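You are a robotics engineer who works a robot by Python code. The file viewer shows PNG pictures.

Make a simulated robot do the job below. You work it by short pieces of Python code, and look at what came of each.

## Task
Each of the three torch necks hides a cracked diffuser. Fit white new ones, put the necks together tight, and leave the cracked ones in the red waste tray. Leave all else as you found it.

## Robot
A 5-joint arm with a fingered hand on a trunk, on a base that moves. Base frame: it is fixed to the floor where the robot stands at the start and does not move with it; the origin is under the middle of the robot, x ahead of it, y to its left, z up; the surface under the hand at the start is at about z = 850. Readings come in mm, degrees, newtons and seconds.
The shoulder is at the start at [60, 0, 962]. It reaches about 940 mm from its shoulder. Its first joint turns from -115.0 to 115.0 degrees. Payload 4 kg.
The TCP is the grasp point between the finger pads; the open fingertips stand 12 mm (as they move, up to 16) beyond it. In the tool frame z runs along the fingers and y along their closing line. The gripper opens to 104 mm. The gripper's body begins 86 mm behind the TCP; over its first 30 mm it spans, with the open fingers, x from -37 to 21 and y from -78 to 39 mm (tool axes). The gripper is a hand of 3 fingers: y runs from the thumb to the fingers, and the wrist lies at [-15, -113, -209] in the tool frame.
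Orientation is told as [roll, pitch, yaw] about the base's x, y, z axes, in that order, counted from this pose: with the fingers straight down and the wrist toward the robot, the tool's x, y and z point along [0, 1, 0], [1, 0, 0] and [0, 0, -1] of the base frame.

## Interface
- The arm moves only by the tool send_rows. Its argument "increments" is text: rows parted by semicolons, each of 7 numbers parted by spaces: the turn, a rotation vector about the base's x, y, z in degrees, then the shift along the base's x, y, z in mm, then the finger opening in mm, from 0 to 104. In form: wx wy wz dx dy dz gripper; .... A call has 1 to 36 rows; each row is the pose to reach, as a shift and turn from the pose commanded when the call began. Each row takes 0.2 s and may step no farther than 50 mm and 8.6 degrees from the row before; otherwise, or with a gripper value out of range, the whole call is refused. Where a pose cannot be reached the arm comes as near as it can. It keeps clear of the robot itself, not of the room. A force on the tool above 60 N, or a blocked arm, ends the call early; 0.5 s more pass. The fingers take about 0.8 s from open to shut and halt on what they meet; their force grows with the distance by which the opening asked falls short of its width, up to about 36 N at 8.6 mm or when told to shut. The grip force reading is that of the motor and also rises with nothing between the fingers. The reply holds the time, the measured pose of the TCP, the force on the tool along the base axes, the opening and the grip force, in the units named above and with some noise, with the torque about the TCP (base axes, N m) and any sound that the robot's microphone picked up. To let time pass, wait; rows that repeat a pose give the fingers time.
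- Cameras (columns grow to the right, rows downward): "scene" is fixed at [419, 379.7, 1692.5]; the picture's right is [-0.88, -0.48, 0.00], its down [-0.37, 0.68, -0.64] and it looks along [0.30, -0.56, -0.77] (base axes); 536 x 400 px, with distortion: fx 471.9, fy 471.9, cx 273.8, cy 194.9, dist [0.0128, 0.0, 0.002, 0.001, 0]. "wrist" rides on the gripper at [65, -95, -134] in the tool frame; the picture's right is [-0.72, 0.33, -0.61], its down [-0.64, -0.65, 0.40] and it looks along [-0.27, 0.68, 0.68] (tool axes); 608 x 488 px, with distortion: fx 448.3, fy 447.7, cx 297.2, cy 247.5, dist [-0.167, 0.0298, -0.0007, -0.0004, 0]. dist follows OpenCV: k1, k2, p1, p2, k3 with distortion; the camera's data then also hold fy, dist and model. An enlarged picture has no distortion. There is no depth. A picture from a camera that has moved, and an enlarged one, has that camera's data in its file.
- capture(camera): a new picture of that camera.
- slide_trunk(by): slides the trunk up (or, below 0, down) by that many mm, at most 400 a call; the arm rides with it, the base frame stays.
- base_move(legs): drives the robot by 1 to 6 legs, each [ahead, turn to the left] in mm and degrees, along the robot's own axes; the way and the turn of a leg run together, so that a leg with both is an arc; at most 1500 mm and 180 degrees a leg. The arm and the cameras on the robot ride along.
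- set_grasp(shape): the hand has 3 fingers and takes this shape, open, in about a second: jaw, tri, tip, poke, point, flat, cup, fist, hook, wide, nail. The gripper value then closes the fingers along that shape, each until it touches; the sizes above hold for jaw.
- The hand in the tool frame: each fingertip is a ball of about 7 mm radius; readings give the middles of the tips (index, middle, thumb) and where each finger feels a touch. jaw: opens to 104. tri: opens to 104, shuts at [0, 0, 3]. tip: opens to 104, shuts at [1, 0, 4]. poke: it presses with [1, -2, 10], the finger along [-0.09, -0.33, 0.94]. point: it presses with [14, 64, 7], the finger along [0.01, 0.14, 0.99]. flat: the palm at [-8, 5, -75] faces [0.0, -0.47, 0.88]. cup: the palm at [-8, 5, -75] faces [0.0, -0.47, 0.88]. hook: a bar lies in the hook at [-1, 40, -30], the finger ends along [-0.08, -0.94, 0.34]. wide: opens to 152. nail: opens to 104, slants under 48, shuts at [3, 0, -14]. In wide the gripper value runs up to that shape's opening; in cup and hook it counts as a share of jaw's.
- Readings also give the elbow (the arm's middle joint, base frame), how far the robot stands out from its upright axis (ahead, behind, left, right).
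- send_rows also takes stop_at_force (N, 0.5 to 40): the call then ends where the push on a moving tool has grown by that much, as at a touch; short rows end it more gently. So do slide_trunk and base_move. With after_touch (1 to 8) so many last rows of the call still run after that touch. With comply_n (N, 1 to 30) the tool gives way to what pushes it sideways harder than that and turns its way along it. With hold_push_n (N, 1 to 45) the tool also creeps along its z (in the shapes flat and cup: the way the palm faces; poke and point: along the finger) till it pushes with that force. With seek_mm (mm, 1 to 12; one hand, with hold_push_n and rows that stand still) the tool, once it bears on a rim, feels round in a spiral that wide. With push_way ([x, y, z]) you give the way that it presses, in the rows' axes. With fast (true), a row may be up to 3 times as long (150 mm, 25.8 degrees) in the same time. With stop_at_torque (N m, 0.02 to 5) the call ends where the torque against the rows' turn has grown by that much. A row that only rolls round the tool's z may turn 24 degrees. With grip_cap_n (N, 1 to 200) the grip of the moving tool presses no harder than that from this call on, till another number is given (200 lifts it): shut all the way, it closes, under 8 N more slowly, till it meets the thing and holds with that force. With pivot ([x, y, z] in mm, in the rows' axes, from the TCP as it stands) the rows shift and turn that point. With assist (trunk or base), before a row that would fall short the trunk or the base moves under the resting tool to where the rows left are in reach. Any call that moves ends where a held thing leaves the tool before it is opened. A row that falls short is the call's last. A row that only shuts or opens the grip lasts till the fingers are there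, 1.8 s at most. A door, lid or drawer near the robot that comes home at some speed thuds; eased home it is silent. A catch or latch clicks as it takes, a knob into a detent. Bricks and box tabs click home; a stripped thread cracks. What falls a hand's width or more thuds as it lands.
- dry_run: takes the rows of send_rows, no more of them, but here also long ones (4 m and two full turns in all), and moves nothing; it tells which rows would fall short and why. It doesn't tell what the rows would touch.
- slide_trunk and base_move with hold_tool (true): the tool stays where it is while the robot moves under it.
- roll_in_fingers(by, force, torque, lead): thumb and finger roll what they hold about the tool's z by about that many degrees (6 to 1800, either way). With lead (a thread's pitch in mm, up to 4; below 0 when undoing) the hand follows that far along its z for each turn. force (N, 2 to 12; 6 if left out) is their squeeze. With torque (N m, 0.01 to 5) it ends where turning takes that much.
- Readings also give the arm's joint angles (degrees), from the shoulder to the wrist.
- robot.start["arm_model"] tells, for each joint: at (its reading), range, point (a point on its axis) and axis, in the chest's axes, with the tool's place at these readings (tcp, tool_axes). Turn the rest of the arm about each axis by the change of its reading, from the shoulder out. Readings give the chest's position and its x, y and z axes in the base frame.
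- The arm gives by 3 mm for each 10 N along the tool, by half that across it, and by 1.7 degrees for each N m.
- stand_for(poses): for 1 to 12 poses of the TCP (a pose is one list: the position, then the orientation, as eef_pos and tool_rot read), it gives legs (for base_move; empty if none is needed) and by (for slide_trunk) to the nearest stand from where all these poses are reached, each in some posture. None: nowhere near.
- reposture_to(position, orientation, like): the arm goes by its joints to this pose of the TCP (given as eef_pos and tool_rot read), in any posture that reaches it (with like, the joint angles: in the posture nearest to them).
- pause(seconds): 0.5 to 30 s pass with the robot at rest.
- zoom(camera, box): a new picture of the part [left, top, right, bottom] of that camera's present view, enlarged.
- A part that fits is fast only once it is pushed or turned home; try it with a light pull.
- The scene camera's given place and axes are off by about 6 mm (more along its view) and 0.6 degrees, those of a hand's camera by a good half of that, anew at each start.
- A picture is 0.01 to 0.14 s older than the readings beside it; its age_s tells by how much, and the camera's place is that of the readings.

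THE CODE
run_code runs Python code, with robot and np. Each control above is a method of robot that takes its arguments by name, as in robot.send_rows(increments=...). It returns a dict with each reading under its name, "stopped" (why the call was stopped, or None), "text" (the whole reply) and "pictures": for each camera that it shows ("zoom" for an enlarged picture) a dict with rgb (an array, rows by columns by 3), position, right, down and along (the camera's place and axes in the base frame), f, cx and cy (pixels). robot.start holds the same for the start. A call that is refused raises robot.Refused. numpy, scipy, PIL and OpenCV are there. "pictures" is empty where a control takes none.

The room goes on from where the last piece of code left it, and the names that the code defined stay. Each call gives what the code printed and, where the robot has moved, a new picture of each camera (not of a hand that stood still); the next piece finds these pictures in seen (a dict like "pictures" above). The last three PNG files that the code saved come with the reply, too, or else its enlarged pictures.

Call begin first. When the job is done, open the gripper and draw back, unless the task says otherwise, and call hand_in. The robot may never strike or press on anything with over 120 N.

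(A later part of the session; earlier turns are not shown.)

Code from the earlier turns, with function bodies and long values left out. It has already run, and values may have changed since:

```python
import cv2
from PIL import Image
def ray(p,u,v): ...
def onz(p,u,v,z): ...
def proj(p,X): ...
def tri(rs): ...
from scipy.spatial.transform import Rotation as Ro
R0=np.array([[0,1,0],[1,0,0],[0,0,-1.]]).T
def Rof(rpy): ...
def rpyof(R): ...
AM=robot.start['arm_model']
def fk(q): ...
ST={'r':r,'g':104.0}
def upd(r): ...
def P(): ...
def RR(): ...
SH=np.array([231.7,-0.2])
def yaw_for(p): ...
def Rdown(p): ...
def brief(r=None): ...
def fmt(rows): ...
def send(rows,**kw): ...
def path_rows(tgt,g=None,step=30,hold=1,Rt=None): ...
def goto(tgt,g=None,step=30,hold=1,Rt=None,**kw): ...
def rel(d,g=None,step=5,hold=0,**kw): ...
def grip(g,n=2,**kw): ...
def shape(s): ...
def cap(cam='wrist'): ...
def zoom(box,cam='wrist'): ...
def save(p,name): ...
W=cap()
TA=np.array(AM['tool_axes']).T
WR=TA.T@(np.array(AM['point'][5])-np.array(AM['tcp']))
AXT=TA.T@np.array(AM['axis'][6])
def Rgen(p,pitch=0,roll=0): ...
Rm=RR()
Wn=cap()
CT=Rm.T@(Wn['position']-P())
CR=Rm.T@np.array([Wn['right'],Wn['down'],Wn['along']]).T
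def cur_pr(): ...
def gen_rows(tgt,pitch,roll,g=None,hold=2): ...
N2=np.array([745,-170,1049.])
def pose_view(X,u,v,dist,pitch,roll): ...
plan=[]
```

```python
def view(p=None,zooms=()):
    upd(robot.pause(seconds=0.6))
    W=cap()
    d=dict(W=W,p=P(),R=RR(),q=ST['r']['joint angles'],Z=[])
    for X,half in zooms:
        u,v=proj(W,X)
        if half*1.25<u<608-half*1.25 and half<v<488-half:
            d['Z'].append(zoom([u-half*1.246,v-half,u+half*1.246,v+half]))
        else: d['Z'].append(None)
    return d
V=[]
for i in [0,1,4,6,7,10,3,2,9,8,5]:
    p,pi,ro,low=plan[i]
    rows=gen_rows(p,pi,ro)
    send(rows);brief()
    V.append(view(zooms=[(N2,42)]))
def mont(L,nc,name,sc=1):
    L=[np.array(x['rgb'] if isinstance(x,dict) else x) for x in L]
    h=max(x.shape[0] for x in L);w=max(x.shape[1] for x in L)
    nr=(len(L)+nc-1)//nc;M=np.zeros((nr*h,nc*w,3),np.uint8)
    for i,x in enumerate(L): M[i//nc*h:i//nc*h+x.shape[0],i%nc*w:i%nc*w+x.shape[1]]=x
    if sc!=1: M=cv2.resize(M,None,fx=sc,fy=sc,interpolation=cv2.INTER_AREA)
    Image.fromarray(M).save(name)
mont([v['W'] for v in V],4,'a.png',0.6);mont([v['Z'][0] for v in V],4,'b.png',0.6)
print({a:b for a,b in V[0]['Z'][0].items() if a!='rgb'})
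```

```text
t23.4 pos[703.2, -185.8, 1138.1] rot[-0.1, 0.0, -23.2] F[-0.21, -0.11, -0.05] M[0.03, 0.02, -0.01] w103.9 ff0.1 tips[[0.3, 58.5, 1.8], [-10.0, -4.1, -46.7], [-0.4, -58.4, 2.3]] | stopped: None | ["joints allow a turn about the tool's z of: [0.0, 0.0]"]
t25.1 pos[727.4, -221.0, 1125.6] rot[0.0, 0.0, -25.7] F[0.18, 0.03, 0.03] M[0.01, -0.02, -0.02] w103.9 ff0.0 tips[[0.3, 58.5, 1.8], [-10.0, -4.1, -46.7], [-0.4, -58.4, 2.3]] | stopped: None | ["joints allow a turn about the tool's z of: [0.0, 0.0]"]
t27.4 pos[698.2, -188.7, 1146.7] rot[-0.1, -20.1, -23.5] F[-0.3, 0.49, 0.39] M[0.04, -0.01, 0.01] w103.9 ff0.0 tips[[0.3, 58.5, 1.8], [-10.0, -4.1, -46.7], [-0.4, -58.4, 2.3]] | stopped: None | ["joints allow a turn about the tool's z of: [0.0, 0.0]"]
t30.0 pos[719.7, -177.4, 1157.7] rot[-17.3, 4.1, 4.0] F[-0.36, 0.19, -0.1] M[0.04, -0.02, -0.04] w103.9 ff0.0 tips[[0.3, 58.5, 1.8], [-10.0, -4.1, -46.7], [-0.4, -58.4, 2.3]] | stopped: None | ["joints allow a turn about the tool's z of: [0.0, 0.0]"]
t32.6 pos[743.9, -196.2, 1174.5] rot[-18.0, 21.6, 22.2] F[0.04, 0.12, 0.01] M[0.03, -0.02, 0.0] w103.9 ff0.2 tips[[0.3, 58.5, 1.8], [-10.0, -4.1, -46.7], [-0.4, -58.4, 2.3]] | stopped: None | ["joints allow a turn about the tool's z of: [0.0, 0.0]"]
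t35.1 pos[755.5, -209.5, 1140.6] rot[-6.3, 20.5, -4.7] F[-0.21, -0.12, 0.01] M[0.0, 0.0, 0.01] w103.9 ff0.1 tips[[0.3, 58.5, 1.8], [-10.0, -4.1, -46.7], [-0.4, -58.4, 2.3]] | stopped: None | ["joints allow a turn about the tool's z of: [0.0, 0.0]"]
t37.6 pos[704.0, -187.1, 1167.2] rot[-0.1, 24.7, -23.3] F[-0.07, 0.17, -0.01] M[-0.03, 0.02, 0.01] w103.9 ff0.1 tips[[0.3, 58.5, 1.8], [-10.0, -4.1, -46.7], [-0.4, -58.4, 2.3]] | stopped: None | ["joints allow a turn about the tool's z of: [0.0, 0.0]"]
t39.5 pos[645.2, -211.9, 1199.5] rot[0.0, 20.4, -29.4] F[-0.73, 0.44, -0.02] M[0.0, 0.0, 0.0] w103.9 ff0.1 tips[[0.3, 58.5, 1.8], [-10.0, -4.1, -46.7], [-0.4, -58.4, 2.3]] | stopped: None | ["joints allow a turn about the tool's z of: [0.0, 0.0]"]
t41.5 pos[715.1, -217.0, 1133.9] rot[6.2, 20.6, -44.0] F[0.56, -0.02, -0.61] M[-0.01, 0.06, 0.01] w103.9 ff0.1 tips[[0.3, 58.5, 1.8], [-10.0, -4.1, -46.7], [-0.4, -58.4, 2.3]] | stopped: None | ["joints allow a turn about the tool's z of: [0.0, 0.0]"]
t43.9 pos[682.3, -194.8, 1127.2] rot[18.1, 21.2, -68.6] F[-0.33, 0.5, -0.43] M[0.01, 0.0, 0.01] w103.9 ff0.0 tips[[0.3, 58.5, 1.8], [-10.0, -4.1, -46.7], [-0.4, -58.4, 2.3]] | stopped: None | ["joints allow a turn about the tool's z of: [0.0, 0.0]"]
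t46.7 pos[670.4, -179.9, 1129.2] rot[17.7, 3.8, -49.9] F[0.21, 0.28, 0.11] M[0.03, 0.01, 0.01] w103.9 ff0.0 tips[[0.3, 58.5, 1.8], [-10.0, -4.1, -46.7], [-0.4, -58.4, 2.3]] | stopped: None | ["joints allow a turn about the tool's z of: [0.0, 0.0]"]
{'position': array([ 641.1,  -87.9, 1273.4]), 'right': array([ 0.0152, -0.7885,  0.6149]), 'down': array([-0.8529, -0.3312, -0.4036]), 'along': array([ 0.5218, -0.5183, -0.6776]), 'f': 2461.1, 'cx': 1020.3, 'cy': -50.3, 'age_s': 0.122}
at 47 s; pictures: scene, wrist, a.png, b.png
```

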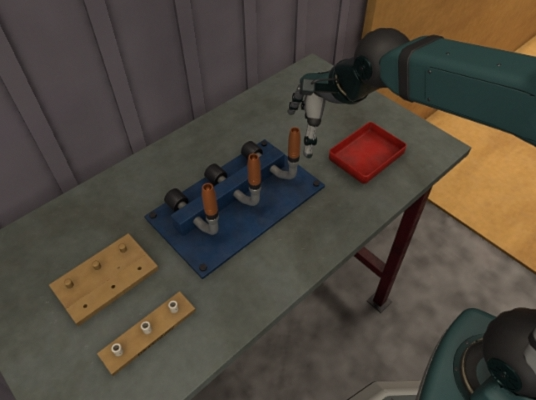

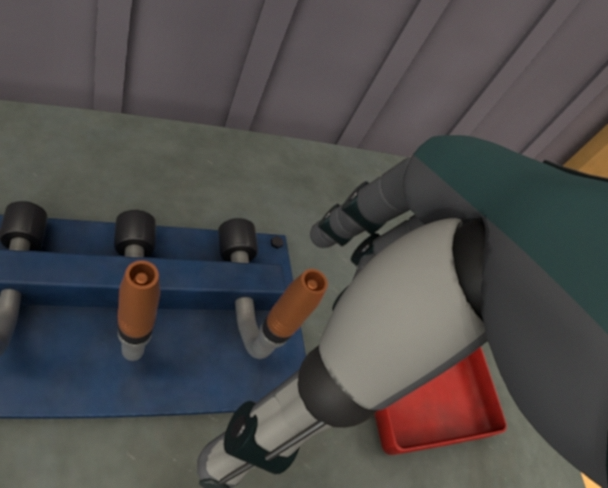

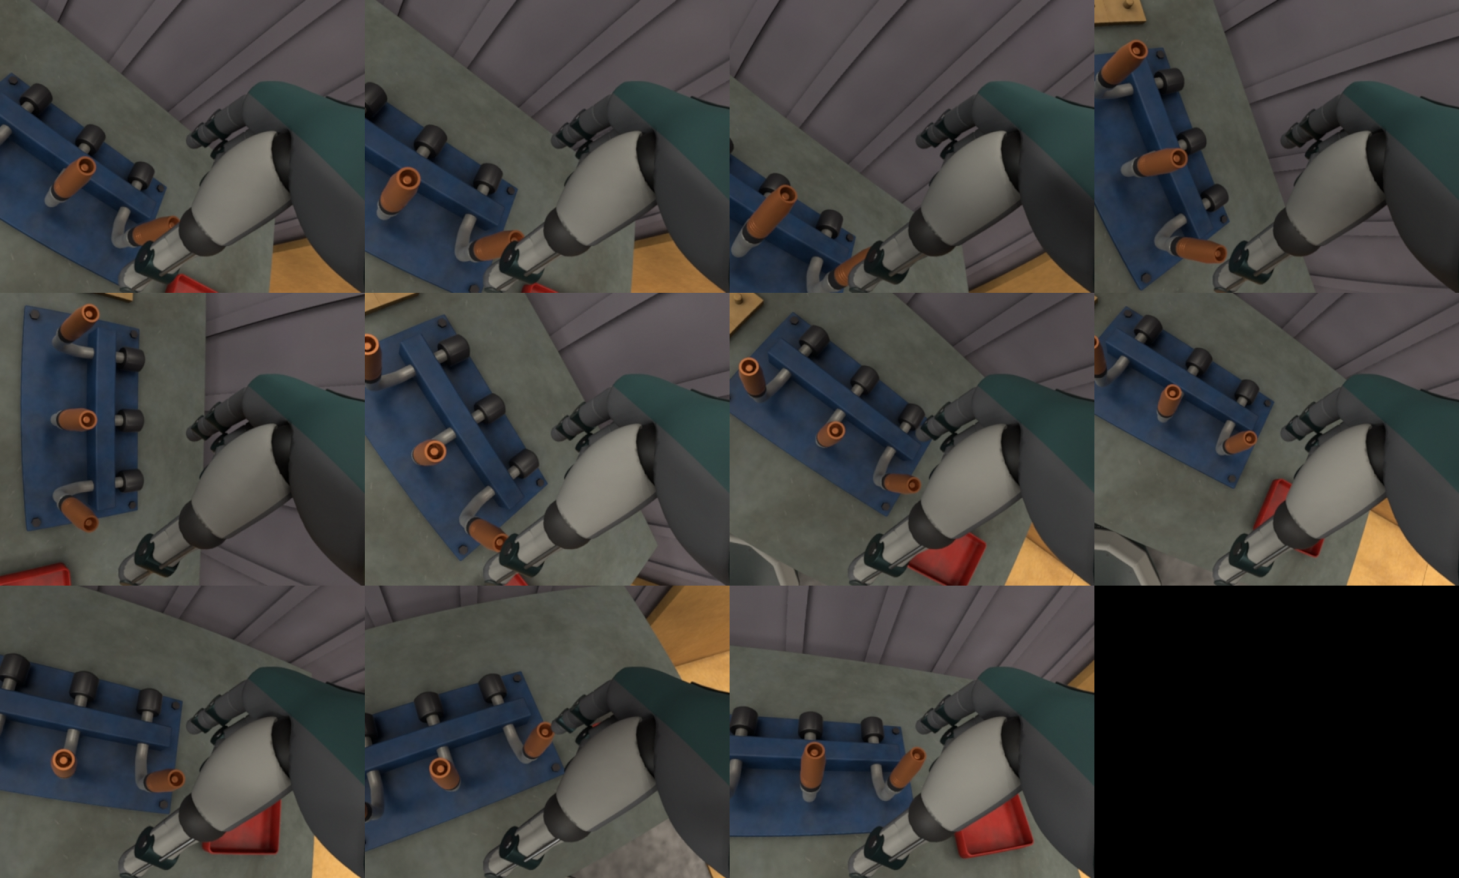

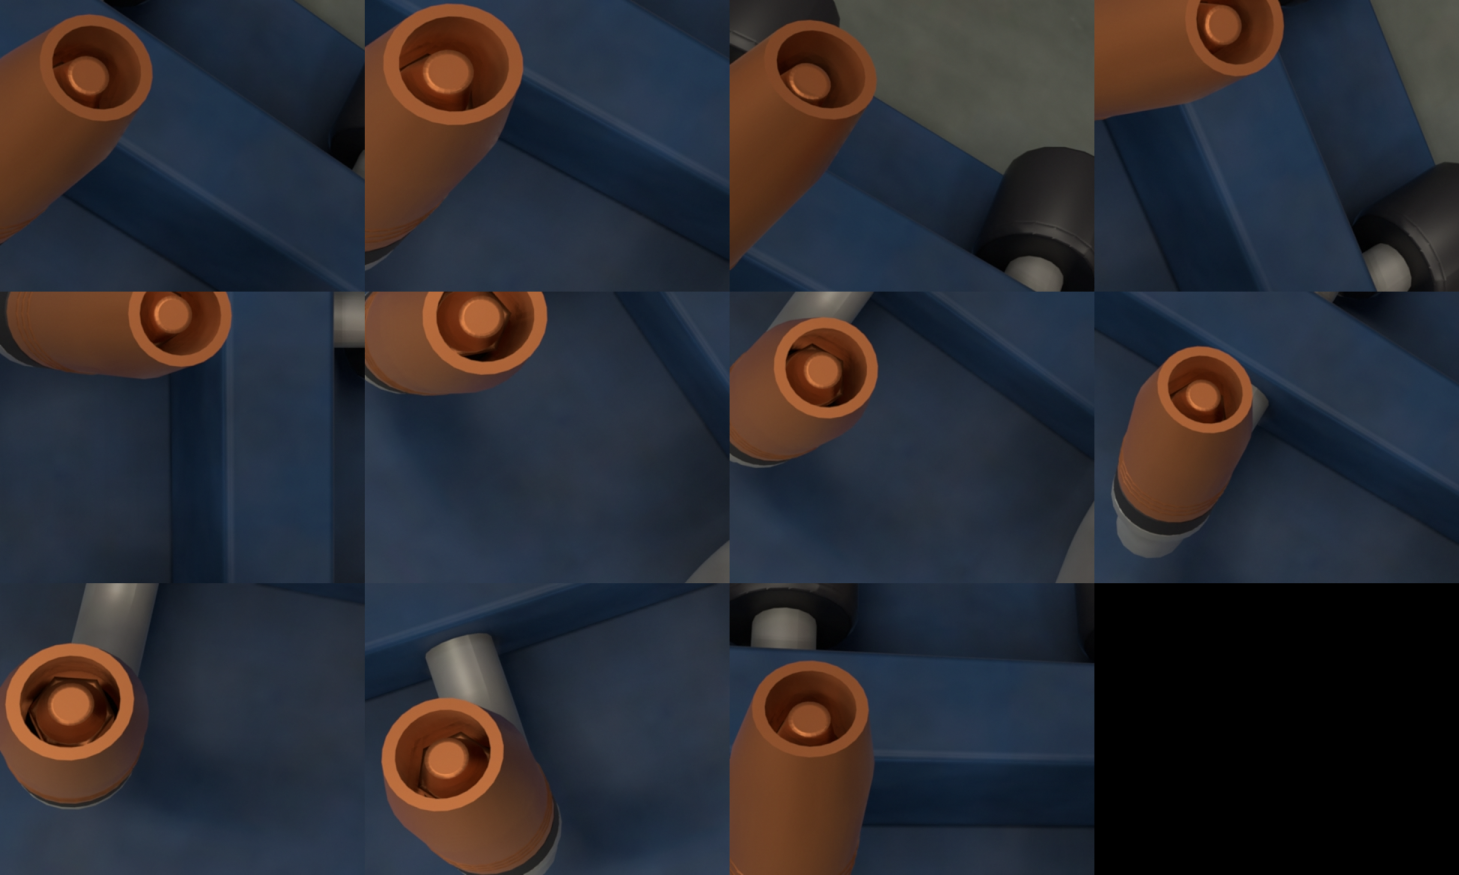

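```python
from scipy.optimize import least_squares
from scipy.ndimage import map_coordinates, gaussian_filter
def projN(p,X):
    X=np.atleast_2d(np.array(X,float))-np.array(p['position'])
    x=X@np.array(p['right']);y=X@np.array(p['down']);z=X@np.array(p['along'])
    x=x/z;y=y/z
    d=p.get('dist',None)
    if d is not None:
        r2=x*x+y*y;k=1+d[0]*r2+d[1]*r2*r2+d[4]*r2**3
        x,y=x*k+2*d[2]*x*y+d[3]*(r2+2*x*x), y*k+d[2]*(r2+2*y*y)+2*d[3]*x*y
    return np.stack([p['cx']+p['f']*x,p['cy']+p.get('fy',p['f'])*y],-1)
def fitcirc(p,C,rad,win=1.0,sign=0,ch=None,sig=0.8,it=3,fixr=False,ang=None):
    """horizontal circle at height C[2]; sign=+1: brighter outside"""
    im=np.array(p['rgb'],float); g=im[...,ch] if ch is not None else im.mean(2)
    g=gaussian_filter(g,sig);C=np.array(C,float)
    th=np.radians(np.arange(0,360,4) if ang is None else np.array(ang));U=np.stack([np.cos(th),np.sin(th),0*th],1)
    for k in range(it):
        s=np.linspace(-win,win,41)
        pts=C+U[:,None,:]*(rad+s)[None,:,None]
        uv=projN(p,pts.reshape(-1,3)).reshape(len(th),-1,2)
        ok=((uv[...,0]>1)&(uv[...,0]<g.shape[1]-2)&(uv[...,1]>1)&(uv[...,1]<g.shape[0]-2)).all(1)
        val=map_coordinates(g,[uv[...,1],uv[...,0]],order=3,mode='nearest')
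        gr=np.gradient(val,axis=1);gr=np.abs(gr) if sign==0 else gr*sign
        j=gr[:,1:-1].argmax(1)+1;w=gr[np.arange(len(th)),j]
        ok&=w>0.25*np.percentile(w[ok],70)
        e=(rad+s[j])[ok];Uo=U[ok]
        f=lambda x:np.linalg.norm(Uo[:,:2]*e[:,None]-x[:2],axis=1)-(rad if fixr else x[2])
        sol=least_squares(f,[0,0,rad],loss='cauchy',f_scale=0.1)
        C[:2]+=sol.x[:2];rad=rad if fixr else sol.x[2]
        win=max(win*0.7,0.6)
    return C,rad,float(np.median(np.abs(sol.fun))),int(ok.sum())
mc=[(96.5,68),(453.5,64),(820,69.5),(1234,26),(180,316),(485,318),(826,368),(1204,390),(70,702),(443,754),(810,709)]
uvs=[((x-(i%4)*364.8)/0.6,(y-(i//4)*292.8)/0.6) for i,(x,y) in enumerate(mc)]
X,res=tri([ray(v['Z'][0],*uv) for v,uv in zip(V,uvs)]);print(X,res)
OBS=[]
for i,(v,uv) in enumerate(zip(V,uvs)):
    z=v['Z'][0];C=onz(z,*uv,X[2])
    C,rad,e,n=fitcirc(z,C,7.3,win=1.2,sign=1,ch=0)
    print(i,C.round(2),round(rad,2),round(e,3),n)
    OBS.append((i,'n2',z,proj(z,C)))
```

```text
[ 752.95271    -152.06955472 1048.4159763 ] [0.85, 1.93, 0.62, 2.61, 3.51, 2.0, 1.12, 1.06, 1.33, 2.29, 2.45]
0 [ 753.91 -152.83 1048.42] 7.4 0.003 90
1 [ 753.97 -154.05 1048.42] 7.4 0.001 90
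2 [ 753.99 -152.44 1048.42] 7.41 0.001 87
3 [ 753.3  -149.   1048.42] 7.37 0.001 59
4 [ 751.47 -148.81 1048.42] 7.32 0.003 60
5 [ 754.12 -150.27 1048.42] 7.31 0.007 59
6 [ 752.87 -151.03 1048.42] 7.33 0.004 90
7 [ 752.22 -153.19 1048.42] 7.36 0.002 90
8 [ 751.79 -153.05 1048.42] 7.33 0.005 90
9 [ 752.34 -154.12 1048.42] 7.34 0.003 90
10 [ 753.81 -154.52 1048.42] 7.43 0.002 90
at 47 s; pictures: none, as the robot has not moved
```

```python
def corr(p,x=None):
    x=CAL if x is None else x
    Rc=np.array([p['right'],p['down'],p['along']]).T
    U,_,Vt=np.linalg.svd(Rc);Rc=U@Vt
    q=dict(p);q['position']=np.array(p['position'])+Rc@x[:3]
    Rn=Rc@Ro.from_rotvec(np.radians(x[3:6])).as_matrix()
    q['right'],q['down'],q['along']=Rn.T
    return q
# rough picks from the montage (tile coords /0.6)
def mp(i,x,y): return ((x-(i%4)*364.8)/0.6,(y-(i//4)*292.8)/0.6)
picks={'n1':{3:(1219,254),4:(90,524),5:(499,542),6:(913,485),7:(1250,438),8:(176,779),9:(546,731),10:(918,754)},
'n3':{3:(1138,49),4:(90,313),6:(749,368)},
'b1':{0:(158,189),1:(511,188),2:(847,238),3:(1222,218),4:(133,509),5:(540,482),7:(1264,403),8:(174,707),9:(518,680),10:(896,731)},
'b2':{3:(1145,279),4:(36,521),5:(463,550),7:(1230,479),8:(163,804)},
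'b3':{0:(11,80),3:(1157,53),4:(133,333),5:(442,321),6:(794,318),7:(1132,312)},
'b4':{4:(35,315)}}
PT={'n2':X}
for k,d in picks.items():
    if len(d)>1:
        PT[k],res=tri([ray(V[i]['W'],*mp(i,*xy)) for i,xy in d.items()]);print(k,PT[k].round(1),res)
OBS=[o for o in OBS if o[1]=='n2'];crops=[]
for k,d in picks.items():
    if k not in PT: continue
    for i,xy in d.items():
        W=V[i]['W'];uv=np.array(mp(i,*xy));C=onz(W,*uv,PT[k][2])
        if k[0]=='n':
            C,rad,e,n=fitcirc(W,C,7.35,win=1.6,sign=1,ch=0,sig=0.5,fixr=True)
        else:
            im=gaussian_filter(W['rgb'].astype(float),(0.7,0.7,0));u0,v0=int(round(uv[0])),int(round(uv[1]))
            sub=im[max(v0-12,0):v0+13,max(u0-12,0):u0+13]
            m=(sub[...,0]-0.8*sub[...,2]>0)&(sub[...,1]<sub[...,0]+3)
            from scipy.ndimage import label
            lb,_=label(m);l=lb[min(12,v0),min(12,u0)]
            yy,xx=np.nonzero(lb==l);C=onz(W,xx.mean()+max(u0-12,0),yy.mean()+max(v0-12,0),PT[k][2])
        uv2=proj(W,C);OBS.append((i,k,W,uv2))
        c=cv2.getRectSubPix(W['rgb'],(41,41),tuple(map(float,uv2)));c=cv2.resize(c,None,fx=4,fy=4,interpolation=cv2.INTER_CUBIC);cv2.circle(c,(82,82),2,(0,255,0),-1);crops.append(c)
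mont(crops,8,'a.png')
keys=list(PT)
def resid(x):
    out=[]
    for i,k,p,uv in OBS:
        Xk=x[6+3*keys.index(k):9+3*keys.index(k)]
        e=(proj(corr(p,x[:6]),Xk)-uv)*448/p['f']
        out+=list(e*(1 if k=='n2' else 0.7))
    return np.array(out+list(x[:3]/4*0.5)+list(x[3:6]/0.4*0.5))
x0=np.r_[np.zeros(6),np.concatenate([PT[k] for k in keys])]
sol=least_squares(resid,x0,loss='soft_l1');print(sol.x[:6].round(2),np.sqrt(np.mean(sol.fun**2)))
for j,k in enumerate(keys): print(k,sol.x[6+3*j:9+3*j].round(2))
for (i,k,p,uv),e in zip(OBS,sol.fun[:-6].reshape(-1,2)): print(i,k,e.round(2),end=' | ')
```

```text
n1 [ 718.  -255.2 1045.7] [2.3, 2.53, 3.79, 1.21, 1.62, 1.75, 2.63, 4.26]
n3 [ 785.4  -47.4 1050.6] [1.64, 1.07, 2.01]
b1 [ 843.4 -351.4  870.4] [2.22, 7.72, 3.37, 5.78, 6.31, 3.46, 4.54, 2.25, 4.75, 5.28]
b2 [ 676.8 -300.2  854.7] [0.63, 2.76, 0.72, 0.72, 2.33]
b3 [969.8 -39.5 838.7] [2.46, 4.51, 5.22, 2.73, 0.58, 10.18]
[ 0.15  1.84 -8.03 -0.29  0.2  -0.16] 1.213607870716596
n2 [ 749.52 -151.26 1047.37]
n1 [ 713.86 -256.42 1048.08]
n3 [ 785.61  -45.36 1046.47]
b1 [ 841.12 -356.4   868.98]
b2 [ 671.53 -301.44  863.01]
b3 [947.64 -45.11 868.57]
0 n2 [-1.98 -0.18] | 1 n2 [-2.61 -0.71] | 2 n2 [ 0.72 -1.66] | 3 n2 [0.11 0.96] | 4 n2 [0.29 0.09] | 5 n2 [-0.24  1.3 ] | 6 n2 [0.14 0.26] | 7 n2 [-1.32 -0.09] | 8 n2 [ 1.4  -2.79] | 9 n2 [ 2.61 -0.42] | 10 n2 [-0.63  1.72] | 3 n1 [0.57 0.1 ] | 4 n1 [0.49 0.06] | 5 n1 [-0.31  0.53] | 6 n1 [0.03 0.01] | 7 n1 [-0.69 -0.25] | 8 n1 [ 0.15 -1.63] | 9 n1 [0.88 0.31] | 10 n1 [-0.99  0.9 ] | 3 n3 [-0.16  0.59] | 4 n3 [ 0.61 -0.48] | 6 n3 [-0.13  0.15] | 0 b1 [ 3.46 -2.21] | 1 b1 [-1.06  0.04] | 2 b1 [-0.33  0.48] | 3 b1 [0.18 0.21] | 4 b1 [ 0.4  -2.92] | 5 b1 [-0.49  1.15] | 7 b1 [ 4.12 -0.67] | 8 b1 [ 0.12 -0.19] | 9 b1 [0.89 0.51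] | 10 b1 [-0.5   0.48] | 3 b2 [0.22 0.1 ] | 4 b2 [-0.23 -0.05] | 5 b2 [-0.29  0.42] | 7 b2 [-0.32  0.08] | 8 b2 [ 0.04 -1.19] | 0 b3 [-1.15  0.83] | 3 b3 [0.79 0.37] | 4 b3 [ 0.22 -0.01] | 5 b3 [0.14 0.35] | 6 b3 [0.63 0.24] | 7 b3 [-5.42 -2.19] |
at 47 s; pictures: a.png
```

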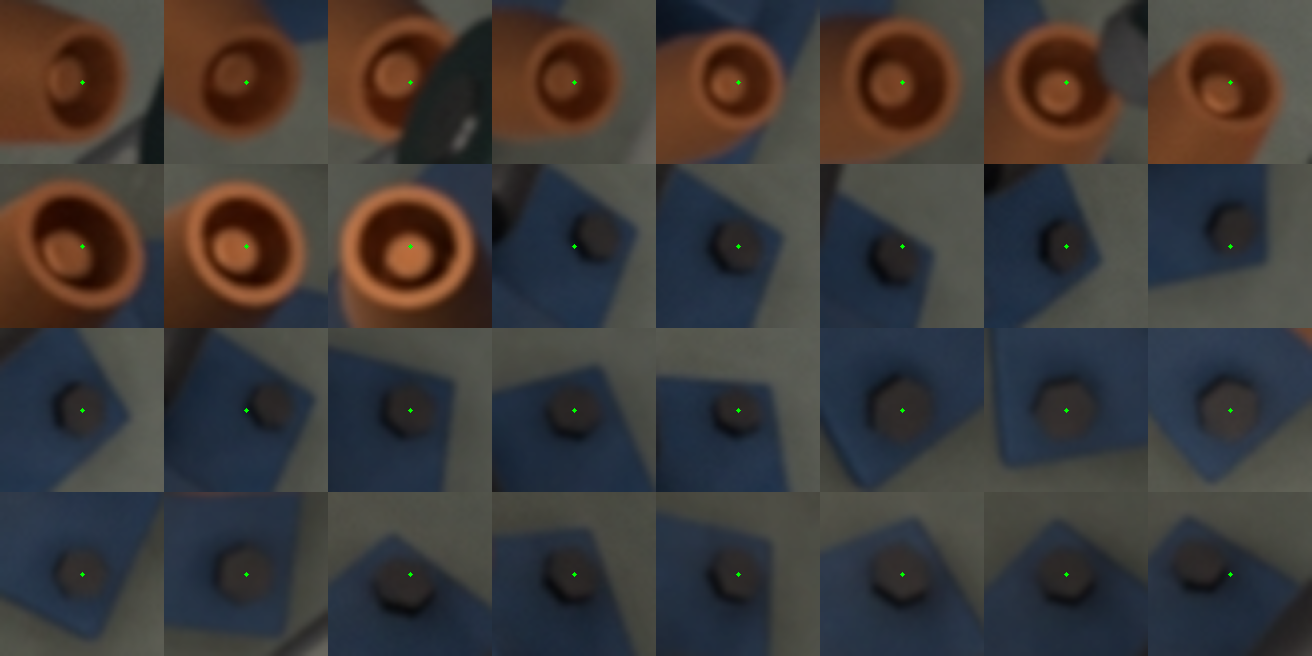

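```python
for v in V:
    W=v['W'];Rc=np.array([W['right'],W['down'],W['along']]).T
    pf,Rf=fk(v['q']);pf=pf+np.array([171.8,-0.2,1061.7])
    print((v['R'].T@(W['position']-v['p'])).round(1),np.degrees(Ro.from_matrix(CR.T@v['R'].T@Rc).as_rotvec()).round(2),'fk-p',(pf-v['p']).round(1),np.degrees(Ro.from_matrix(Rf@v['R'].T).as_rotvec()).round(2), (v['Z'][0]['position']-W['position']).round(1))
bad={(0,'b1'),(4,'b1'),(7,'b1'),(7,'b3')}
OBS=[o for o in OBS if (o[0],o[1]) not in bad]
sol=least_squares(resid,x0,loss='soft_l1');print(sol.x[:6].round(2),np.sqrt(np.mean(sol.fun**2)))
for j,k in enumerate(keys): print(k,sol.x[6+3*j:9+3*j].round(2))
E={}
for (i,k,p,uv),e in zip(OBS,sol.fun[:-6].reshape(-1,2)): E.setdefault(i,[]).append((k,e.round(1).tolist()))
for i in E: print(i,E[i])
```

```text
[  65.5  -95.6 -135.4] [-0.16  0.03 -0.02] fk-p [-1.9 -1.2 -0.1] [-0.05  0.02 -0.12] [0. 0. 0.]
[  64.5  -94.2 -135.5] [ 0.   -0.07 -0.03] fk-p [-0.7 -1.9  0.3] [ 0.06 -0.03 -0.18] [0. 0. 0.]
[  66.6  -95.1 -133.5] [-0.2  -0.08 -0.03] fk-p [-0.6 -0.7 -0.5] [-0.07  0.03 -0.16] [0. 0. 0.]
[  65.   -94.6 -135.5] [ 0.04 -0.08 -0.01] fk-p [-0.5 -2.   0.3] [ 0.02 -0.02 -0.03] [0. 0. 0.]
[  64.7  -94.9 -134.7] [-0.18 -0.06  0.14] fk-p [-0.5 -1.6 -0. ] [ 0.05 -0.01 -0.23] [0. 0. 0.]
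[  67.3  -93.3 -135.1] [-0.16 -0.16  0.02] fk-p [-0.8  0.1 -1.1] [ 0.01  0.09 -0.17] [0. 0. 0.]
[  65.3  -96.3 -136.4] [-0.13 -0.23 -0.  ] fk-p [-1.8 -1.3  1.4] [ 0.1   0.06 -0.14] [0. 0. 0.]
[  64.2  -95.1 -135.2] [-0.02 -0.2   0.15] fk-p [-0.9 -1.4 -0.3] [ 0.03 -0.13 -0.19] [0. 0. 0.]
[  65.1  -96.2 -134. ] [-0.15 -0.12 -0.04] fk-p [-1.3 -1.5 -1.5] [-0.02 -0.03 -0.08] [0. 0. 0.]
[  67.9  -95.6 -133.8] [-0.15 -0.14  0.13] fk-p [-0.1 -1.3 -0.7] [ 0.13 -0.05 -0.28] [0. 0. 0.]
[  66.   -95.6 -135.8] [-0.04 -0.13  0.07] fk-p [-1.4 -1.1 -0.4] [ 0.08 -0.14 -0.12] [0. 0. 0.]
[ 0.55  1.57 -7.44 -0.38  0.09 -0.06] 0.8132668541943608
n2 [ 749.62 -151.28 1047.37]
n1 [ 713.81 -256.3  1047.8 ]
n3 [ 785.76  -45.62 1046.7 ]
b1 [ 841.26 -355.87  869.31]
b2 [ 671.19 -300.93  862.76]
b3 [946.68 -45.19 870.34]
0 [('n2', [-2.0, -0.1]), ('b3', [-1.1, 0.7])]
1 [('n2', [-2.8, -0.4]), ('b1', [-0.8, -0.3])]
2 [('n2', [0.7, -1.4]), ('b1', [-0.0, 0.2])]
3 [('n2', [0.2, 1.0]), ('n1', [0.6, 0.2]), ('n3', [-0.1, 0.7]), ('b1', [0.6, -0.2]), ('b2', [0.2, 0.1]), ('b3', [0.9, 0.1])]
4 [('n2', [0.3, 0.1]), ('n1', [0.5, 0.0]), ('n3', [0.6, -0.5]), ('b2', [-0.2, -0.2]), ('b3', [0.3, -0.5])]
5 [('n2', [-0.3, 1.4]), ('n1', [-0.3, 0.6]), ('b1', [-0.1, 0.7]), ('b2', [-0.3, 0.4]), ('b3', [-0.1, 0.1])]
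6 [('n2', [0.2, 0.1]), ('n1', [0.1, -0.1]), ('n3', [-0.1, 0.1]), ('b3', [0.4, 0.1])]
7 [('n2', [-1.4, -0.3]), ('n1', [-0.7, -0.3]), ('b2', [-0.3, 0.1])]
8 [('n2', [1.3, -2.7]), ('n1', [0.1, -1.6]), ('b1', [0.2, -0.6]), ('b2', [0.2, -1.0])]
9 [('n2', [2.5, -0.3]), ('n1', [0.9, 0.4]), ('b1', [0.8, 0.2])]
10 [('n2', [-0.7, 1.7]), ('n1', [-0.9, 1.0]), ('b1', [-0.4, 0.1])]
at 47 s; pictures: none, as the robot has not moved
```

```python
CH=np.array([171.8,-0.2,1061.7]);RCH=Ro.from_euler('z',0.1,degrees=True).as_matrix()
def orth(R):
    U,_,Vt=np.linalg.svd(R);return U@Vt
def fkw(q):
    p,R=fk(q);return RCH@p+CH,orth(RCH@R)
CRn=orth(Ro.from_matrix([v['R'].T@orth(np.array([v['W']['right'],v['W']['down'],v['W']['along']]).T) for v in V]).mean().as_matrix())
CTn=np.array([65.5,-95,-135.])
def campose(pic,p,R,x):
    q=dict(pic);q['position']=p+R@(CTn+x[:3]);Rn=R@CRn@Ro.from_rotvec(np.radians(x[3:6])).as_matrix()
    q['right'],q['down'],q['along']=Rn.T;return q
for mode in ['fk','eef','avg']:
    PS=[]
    for v in V:
        pf,Rf=fkw(v['q']);W=v['W'];Rc=orth(np.array([W['right'],W['down'],W['along']]).T)@CRn.T;pc=W['position']-Rc@CTn
        PS.append({'fk':(pf,Rf),'eef':(v['p'],v['R']),'avg':((pf+v['p']+pc)/3,Ro.from_matrix([Rf,v['R'],Rc]).mean().as_matrix())}[mode])
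    def resid2(x):
        out=[]
        for i,k,p,uv in OBS:
            Xk=x[6+3*keys.index(k):9+3*keys.index(k)]
            e=(proj(campose(p,*PS[i],x[:6]),Xk)-uv)*448/p['f']
            out+=list(e*(1 if k=='n2' else 0.7))
        return np.array(out+list(x[:3]/4*0.5)+list(x[3:6]/0.4*0.5))
    sol=least_squares(resid2,x0,loss='soft_l1');print(mode,sol.x[:6].round(2),np.sqrt(np.mean(sol.fun**2)))
    print({k:sol.x[6+3*j:9+3*j].round(1).tolist() for j,k in enumerate(keys)})
    print(sol.fun[:22].round(1))
```

```text
fk [ 0.39 -5.61 -1.95 -0.33  0.21 -0.17] 0.34217509035123456
{'n2': [747.7, -152.1, 1047.9], 'n1': [712.5, -256.4, 1047.5], 'n3': [783.2, -47.9, 1047.4], 'b1': [838.3, -354.5, 872.1], 'b2': [670.6, -301.0, 864.6], 'b3': [942.3, -47.3, 872.5]}
[ 0.  -0.3 -0.8  0.1  0.  -0.1 -0.  -0.3 -0.3  0.7  0.3 -0.3  0.3  0.1
 -0.6 -0.   0.3  0.5 -0.1 -0.4  0.2 -0. ]
eef [-0.27 -5.33 -0.81 -0.36  0.16  0.12] 0.7706037819928077
{'n2': [748.0, -151.8, 1048.0], 'n1': [712.8, -256.6, 1045.4], 'n3': [784.8, -47.7, 1045.2], 'b1': [839.3, -355.5, 869.1], 'b2': [670.8, -301.8, 859.7], 'b3': [946.1, -47.4, 868.0]}
[-0.2  1.3  0.8 -0.4 -1.  -0.   1.4 -0.1  0.1  0.3 -2.8 -2.1  0.1  0.9
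 -0.4 -0.9  1.   1.5 -0.5 -1.7  0.3  0.4]
avg [ 0.49 -5.47 -2.45 -0.39  0.18 -0.03] 0.41706772319397045
{'n2': [748.5, -151.7, 1047.9], 'n1': [713.0, -256.3, 1047.2], 'n3': [784.6, -47.0, 1046.4], 'b1': [839.5, -355.1, 870.6], 'b2': [670.9, -301.1, 862.6], 'b3': [944.6, -46.9, 871.0]}
[-0.6  0.3 -0.8 -0.2  0.1 -0.5  0.7  0.3  0.2  0.5 -0.8 -0.2  0.3  0.3
 -0.8 -0.5  0.9 -0.2  0.6 -0.7 -0.1  0.7]
at 47 s; pictures: none, as the robot has not moved
```

```python
PS=[fkw(v['q']) for v in V]
sol=least_squares(resid2,x0,loss='soft_l1');CAL=sol.x[:6].copy()
NK={k:sol.x[6+3*keys.index(k):9+3*keys.index(k)].copy() for k in ['n1','n2','n3']}
def P(): return fkw(ST['r']['joint angles'])[0]
def RR(): return fkw(ST['r']['joint angles'])[1]
SH=(CH+RCH@np.array([60,0,0]))[:2]
def fix(pic):
    q=campose(pic,P(),RR(),CAL);q['tp']=P();q['tR']=RR();return q
def wcap():
    r=robot.capture(camera='wrist')
    if 'joint angles' in r: ST['r']=dict(ST['r'],**{'joint angles':r['joint angles']})
    return fix(r['pictures']['wrist'])
def wz(X,half=41):
    W=fix(Wn);u,v=proj(W,X)
    u=np.clip(u,half*1.246,608-half*1.246);v=np.clip(v,half,488-half)
    return fix(zoom([u-half*1.246,v-half,u+half*1.246,v+half]))
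def T(x): return P()+RR()@np.array(x,float)
def brief(r=None):
    r=r or ST['r'];p,R=fkw(r['joint angles'])
    ex=[l for l in r['text'].split('\n') if not any(l.startswith(k) for k in ['t:','eef_pos','tool_rot','force','mean force','moment','grip_width','finger_force','shape','fingertips','joint angles','elbow','trunk travel','robot x','stands out','chest','joints allow'])]
    tp=r['fingertips']
    print(f"t{r['t']} P{p.round(1).tolist()} rp{rpyof(R).round(1).tolist()} F{r.get('mean force',r['force'])} M{r['moment']} w{r['grip_width']} ff{r['finger_force']} tips{tp[0]}{tp[2]} cz{r['chest position'][2]}",'| stop:',r['stopped'],ex if ex else '')
def drawcirc(im,pic,C,rad,col=(0,255,0),R=None):
    th=np.radians(np.arange(0,361,6));U=np.stack([np.cos(th),np.sin(th),0*th],1)
    if R is not None: U=U@R.T
    uv=projN(pic,np.array(C)+rad*U)
    cv2.polylines(im,[(uv*16).round().astype(np.int32)],False,col,1,cv2.LINE_AA,4)
def drawball(im,pic,C,rad,col=(0,255,255)):
    d=C-pic['position'];d/=np.linalg.norm(d);a=np.cross(d,[0,0,1.]);a/=np.linalg.norm(a)
    drawcirc(im,pic,C,rad,col,np.array([a,np.cross(d,a),d]).T)
send(gen_rows([783,-48,1110],0,0));brief()
grip(36,n=3);brief()
ims=[]
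for g in [36,24,10]:
    grip(g,n=3);brief();z=wz(T([0,0,3]),75);im=z['rgb'].copy()
    for t in (0,2): drawball(im,z,T(ST['r']['fingertips'][t]),7)
    ims.append(im)
mont(ims,3,'a.png')
print(robot.capture(camera='wrist').keys())
```

```text
t49.8 P[782.7, -47.8, 1110.3] rp[-0.1, 0.2, -6.3] F[0.69, 0.28, 0.25] M[-0.01, 0.03, -0.01] w103.9 ff0.2 tips[0.3, 58.5, 1.8][-0.4, -58.4, 2.3] cz1061.8 | stop: None 
t51.5 P[783.0, -47.8, 1110.5] rp[-0.1, 0.1, -6.4] F[0.04, -0.02, -0.14] M[0.0, 0.02, 0.0] w33.6 ff0.1 tips[0.3, 25.5, 3.9][-0.2, -26.1, 3.0] cz1061.7 | stop: None 
t52.2 P[783.0, -47.8, 1110.5] rp[-0.1, 0.1, -6.4] F[-0.04, -0.25, 0.07] M[-0.01, -0.02, -0.02] w33.6 ff0.0 tips[0.3, 25.5, 3.9][-0.2, -26.1, 3.0] cz1061.7 | stop: None 
t53.2 P[783.0, -47.8, 1110.5] rp[-0.1, 0.1, -6.4] F[-0.02, 0.12, -0.32] M[0.0, -0.02, 0.01] w22.8 ff0.1 tips[-0.1, 18.7, 3.7][0.1, -18.8, 2.4] cz1061.7 | stop: None 
t54.4 P[783.0, -47.8, 1110.5] rp[-0.1, 0.1, -6.4] F[0.07, -0.21, 0.02] M[-0.01, -0.01, -0.02] w8.5 ff0.0 tips[1.1, 9.9, 3.3][-0.4, -10.6, 1.5] cz1061.7 | stop: None 
dict_keys(['stopped', 'text', 'taken', 'pictures'])
at 54 s; pictures: scene, wrist, a.png
```

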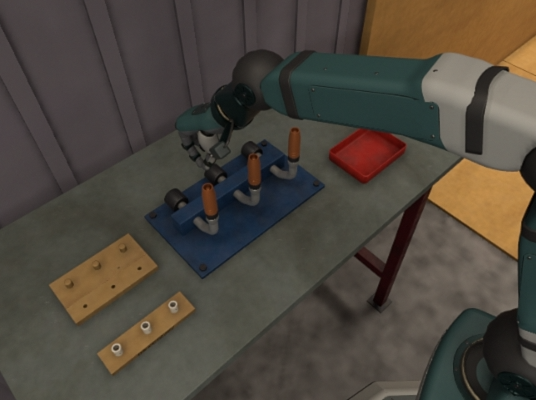

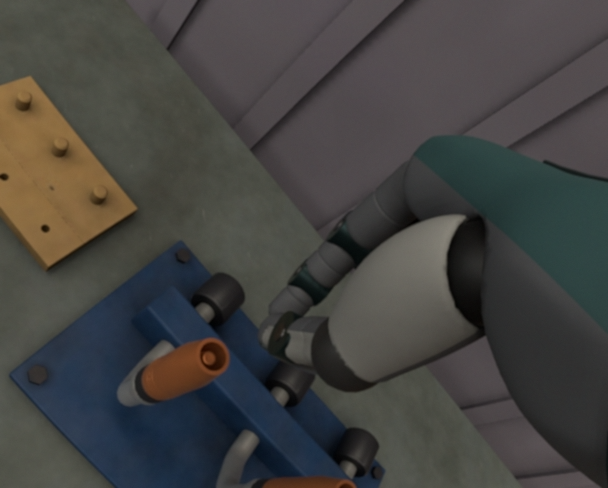

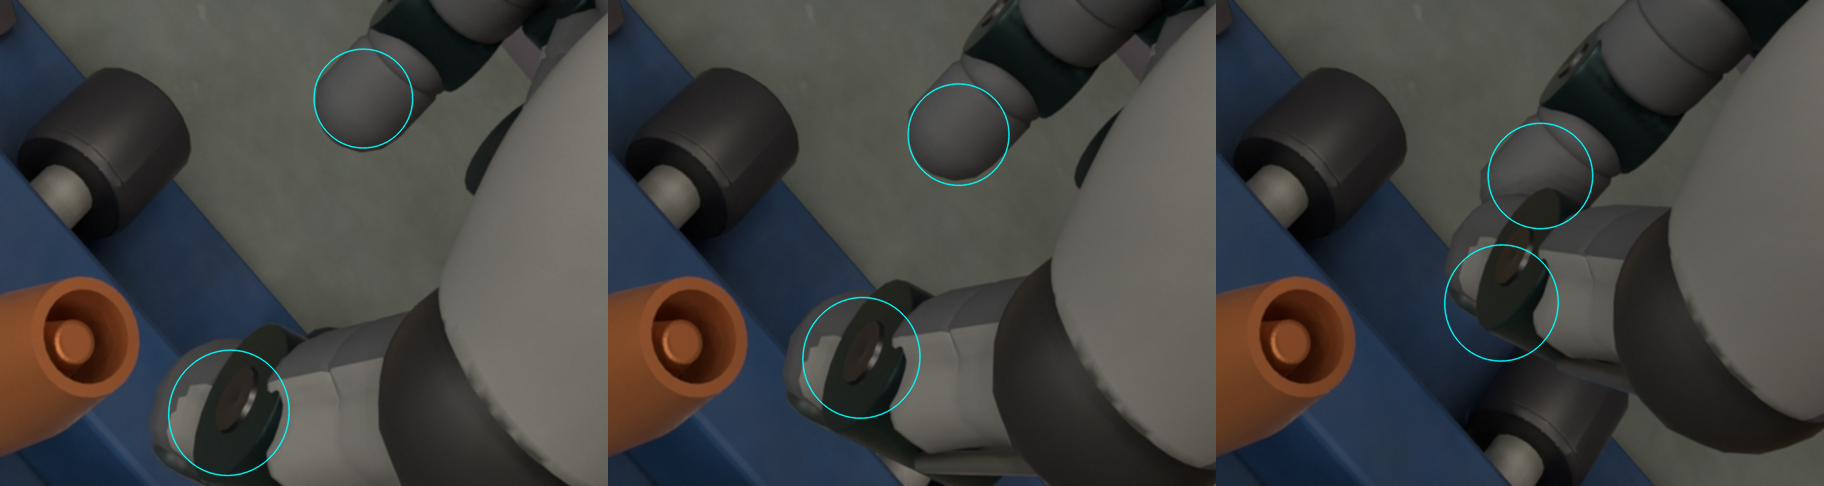

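```python
upd(robot.pause(seconds=0.6));brief()
z=wz(T([0,0,3]),75);im=z['rgb'].copy()
for t in (0,2): drawball(im,z,T(ST['r']['fingertips'][t]),7)
grip(50,n=3);brief()
z=wz(NK['n3']-[0,0,40],60);im2=z['rgb'].copy()
C,rad,e,n=fitcirc(z,NK['n3'],7.4,win=1.5,sign=1,ch=0);print(C,rad,e,n)
C2,rad2,e,n=fitcirc(z,C,9.4,win=0.8,sign=-1,ch=0);print(C2,rad2,e,n)
for dz,rad in [(0,9.4),(20,12),(40,12),(60,12),(75,12),(85,12)]: drawcirc(im2,z,C-[0,0,dz],rad)
mont([im,z['rgb'],im2],3,'a.png')
```

```text
t55.0 P[783.0, -47.8, 1110.5] rp[-0.1, 0.1, -6.4] F[0.01, -0.37, -0.1] M[-0.03, -0.02, -0.03] w9.8 ff0.0 tips[1.3, 11.7, 4.1][-0.4, -13.3, 2.5] cz1061.7 | stop: None 
t56.4 P[783.0, -47.8, 1110.5] rp[-0.1, 0.1, -6.4] F[-0.07, 0.04, -0.11] M[-0.01, 0.0, -0.03] w48.1 ff0.0 tips[-0.1, 31.5, 4.5][0.2, -32.9, 2.3] cz1061.7 | stop: None 
[ 784.48323131  -48.31888869 1047.38050671] 7.492877737041786 0.0021855624919102645 82
[ 784.50320006  -48.33429143 1047.38050671] 9.5798410662882 0.02568329987856277 76
at 56 s; pictures: scene, wrist, a.png
```

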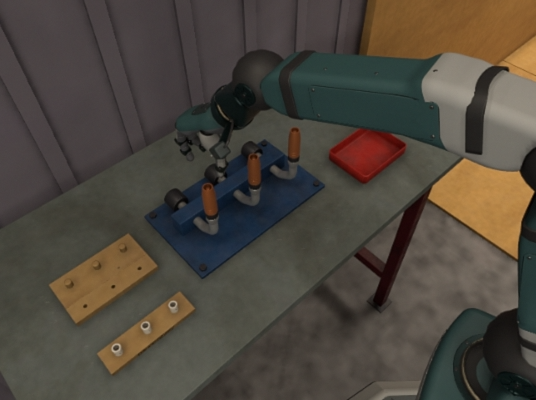

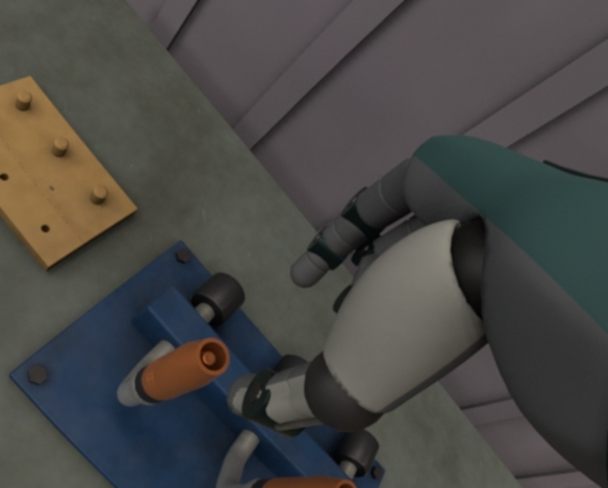

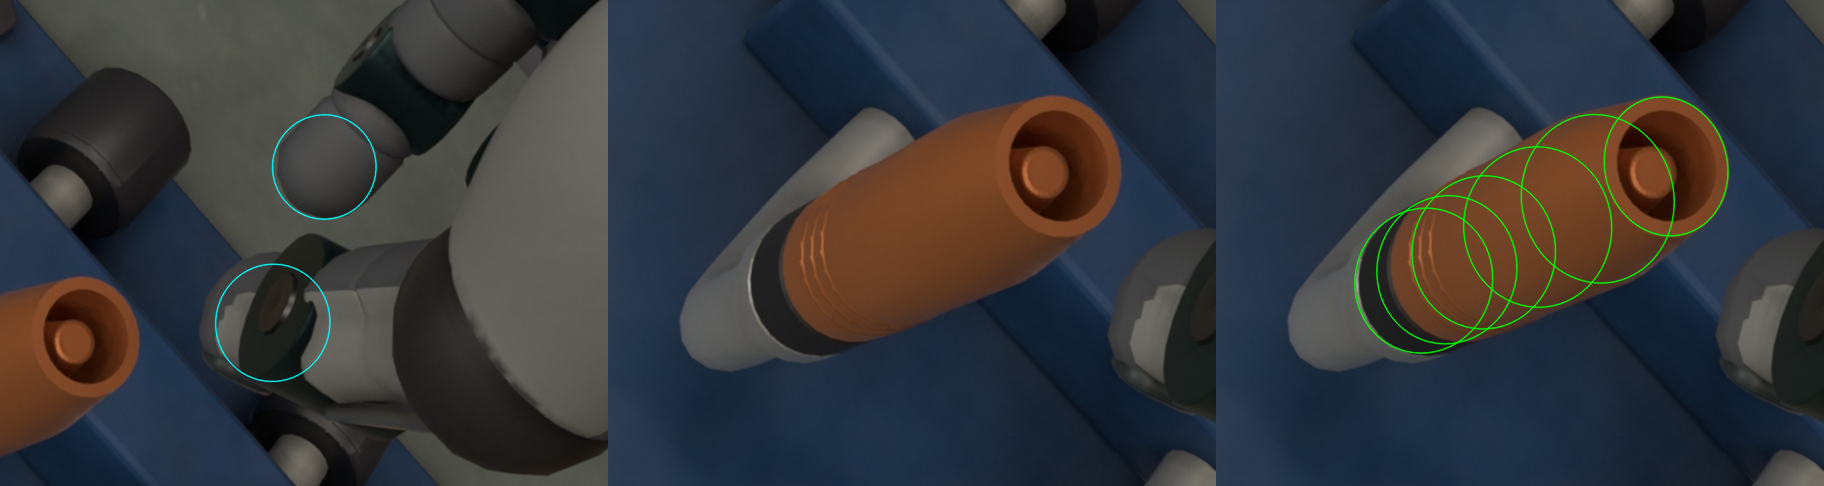

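```python
def settle(s=0.5): return upd(robot.pause(seconds=s))
def go(tgt,g=None,pitch=0,roll=0,tol=0.5,n=3,step=25):
    tgt=np.array(tgt,float)
    send(gen_rows(tgt,pitch,roll,g))
    for i in range(n):
        if np.linalg.norm(P()-tgt)<tol: break
        send(gen_rows(tgt,pitch,roll,g))
    return ST['r']
grip(104)
SV=[]
for p,pi,ro in [([820,90,1090],0,0),([850,90,1000],15,0),([900,60,980],0,0),([800,110,990],15,30),([740,140,980],0,0),([770,130,1000],20,-30)]:
    go(p,pitch=pi,roll=ro,n=0);settle();brief()
    W=wcap();W['Z']=[fix(zoom([0,y0,300,y0+241])) for y0 in (0,123,247)]
    SV.append(W)
mont(SV,3,'a.png')
```

```text
t60.4 P[820.5, 88.4, 1091.0] rp[-0.1, 0.2, 7.2] F[0.05, -0.28, 0.3] M[0.01, 0.01, 0.01] w99.8 ff0.0 tips[-0.3, 53.6, 4.4][-0.5, -58.2, 1.4] cz1061.7 | stop: None 
t62.4 P[850.3, 93.2, 998.1] rp[0.0, 15.2, 7.2] F[-0.1, -0.38, 0.18] M[0.03, -0.02, 0.03] w99.8 ff0.1 tips[-0.3, 53.6, 4.4][-0.5, -58.2, 1.4] cz1061.7 | stop: None 
t64.3 P[898.8, 59.3, 979.7] rp[0.0, 0.1, 3.8] F[-0.63, -0.09, -0.31] M[-0.01, -0.01, -0.01] w99.8 ff0.0 tips[-0.3, 53.6, 4.4][-0.5, -58.2, 1.4] cz1061.7 | stop: None 
t67.0 P[799.6, 108.7, 990.5] rp[11.5, 16.9, -16.9] F[-0.01, 0.05, -0.02] M[-0.01, 0.03, 0.0] w99.8 ff0.0 tips[-0.3, 53.6, 4.4][-0.5, -58.2, 1.4] cz1061.7 | stop: None 
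t69.5 P[740.7, 140.5, 980.2] rp[0.1, 0.3, 13.7] F[-0.06, -0.42, -0.2] M[0.0, -0.01, -0.01] w99.8 ff0.0 tips[-0.3, 53.6, 4.4][-0.5, -58.2, 1.4] cz1061.7 | stop: None 
t72.5 P[769.5, 130.3, 1001.0] rp[-8.9, 22.1, 39.5] F[-0.14, 0.31, -0.06] M[-0.02, -0.02, -0.05] w99.8 ff0.0 tips[-0.3, 53.6, 4.4][-0.5, -58.2, 1.4] cz1061.7 | stop: None
at 72 s; pictures: scene, wrist, a.png
```

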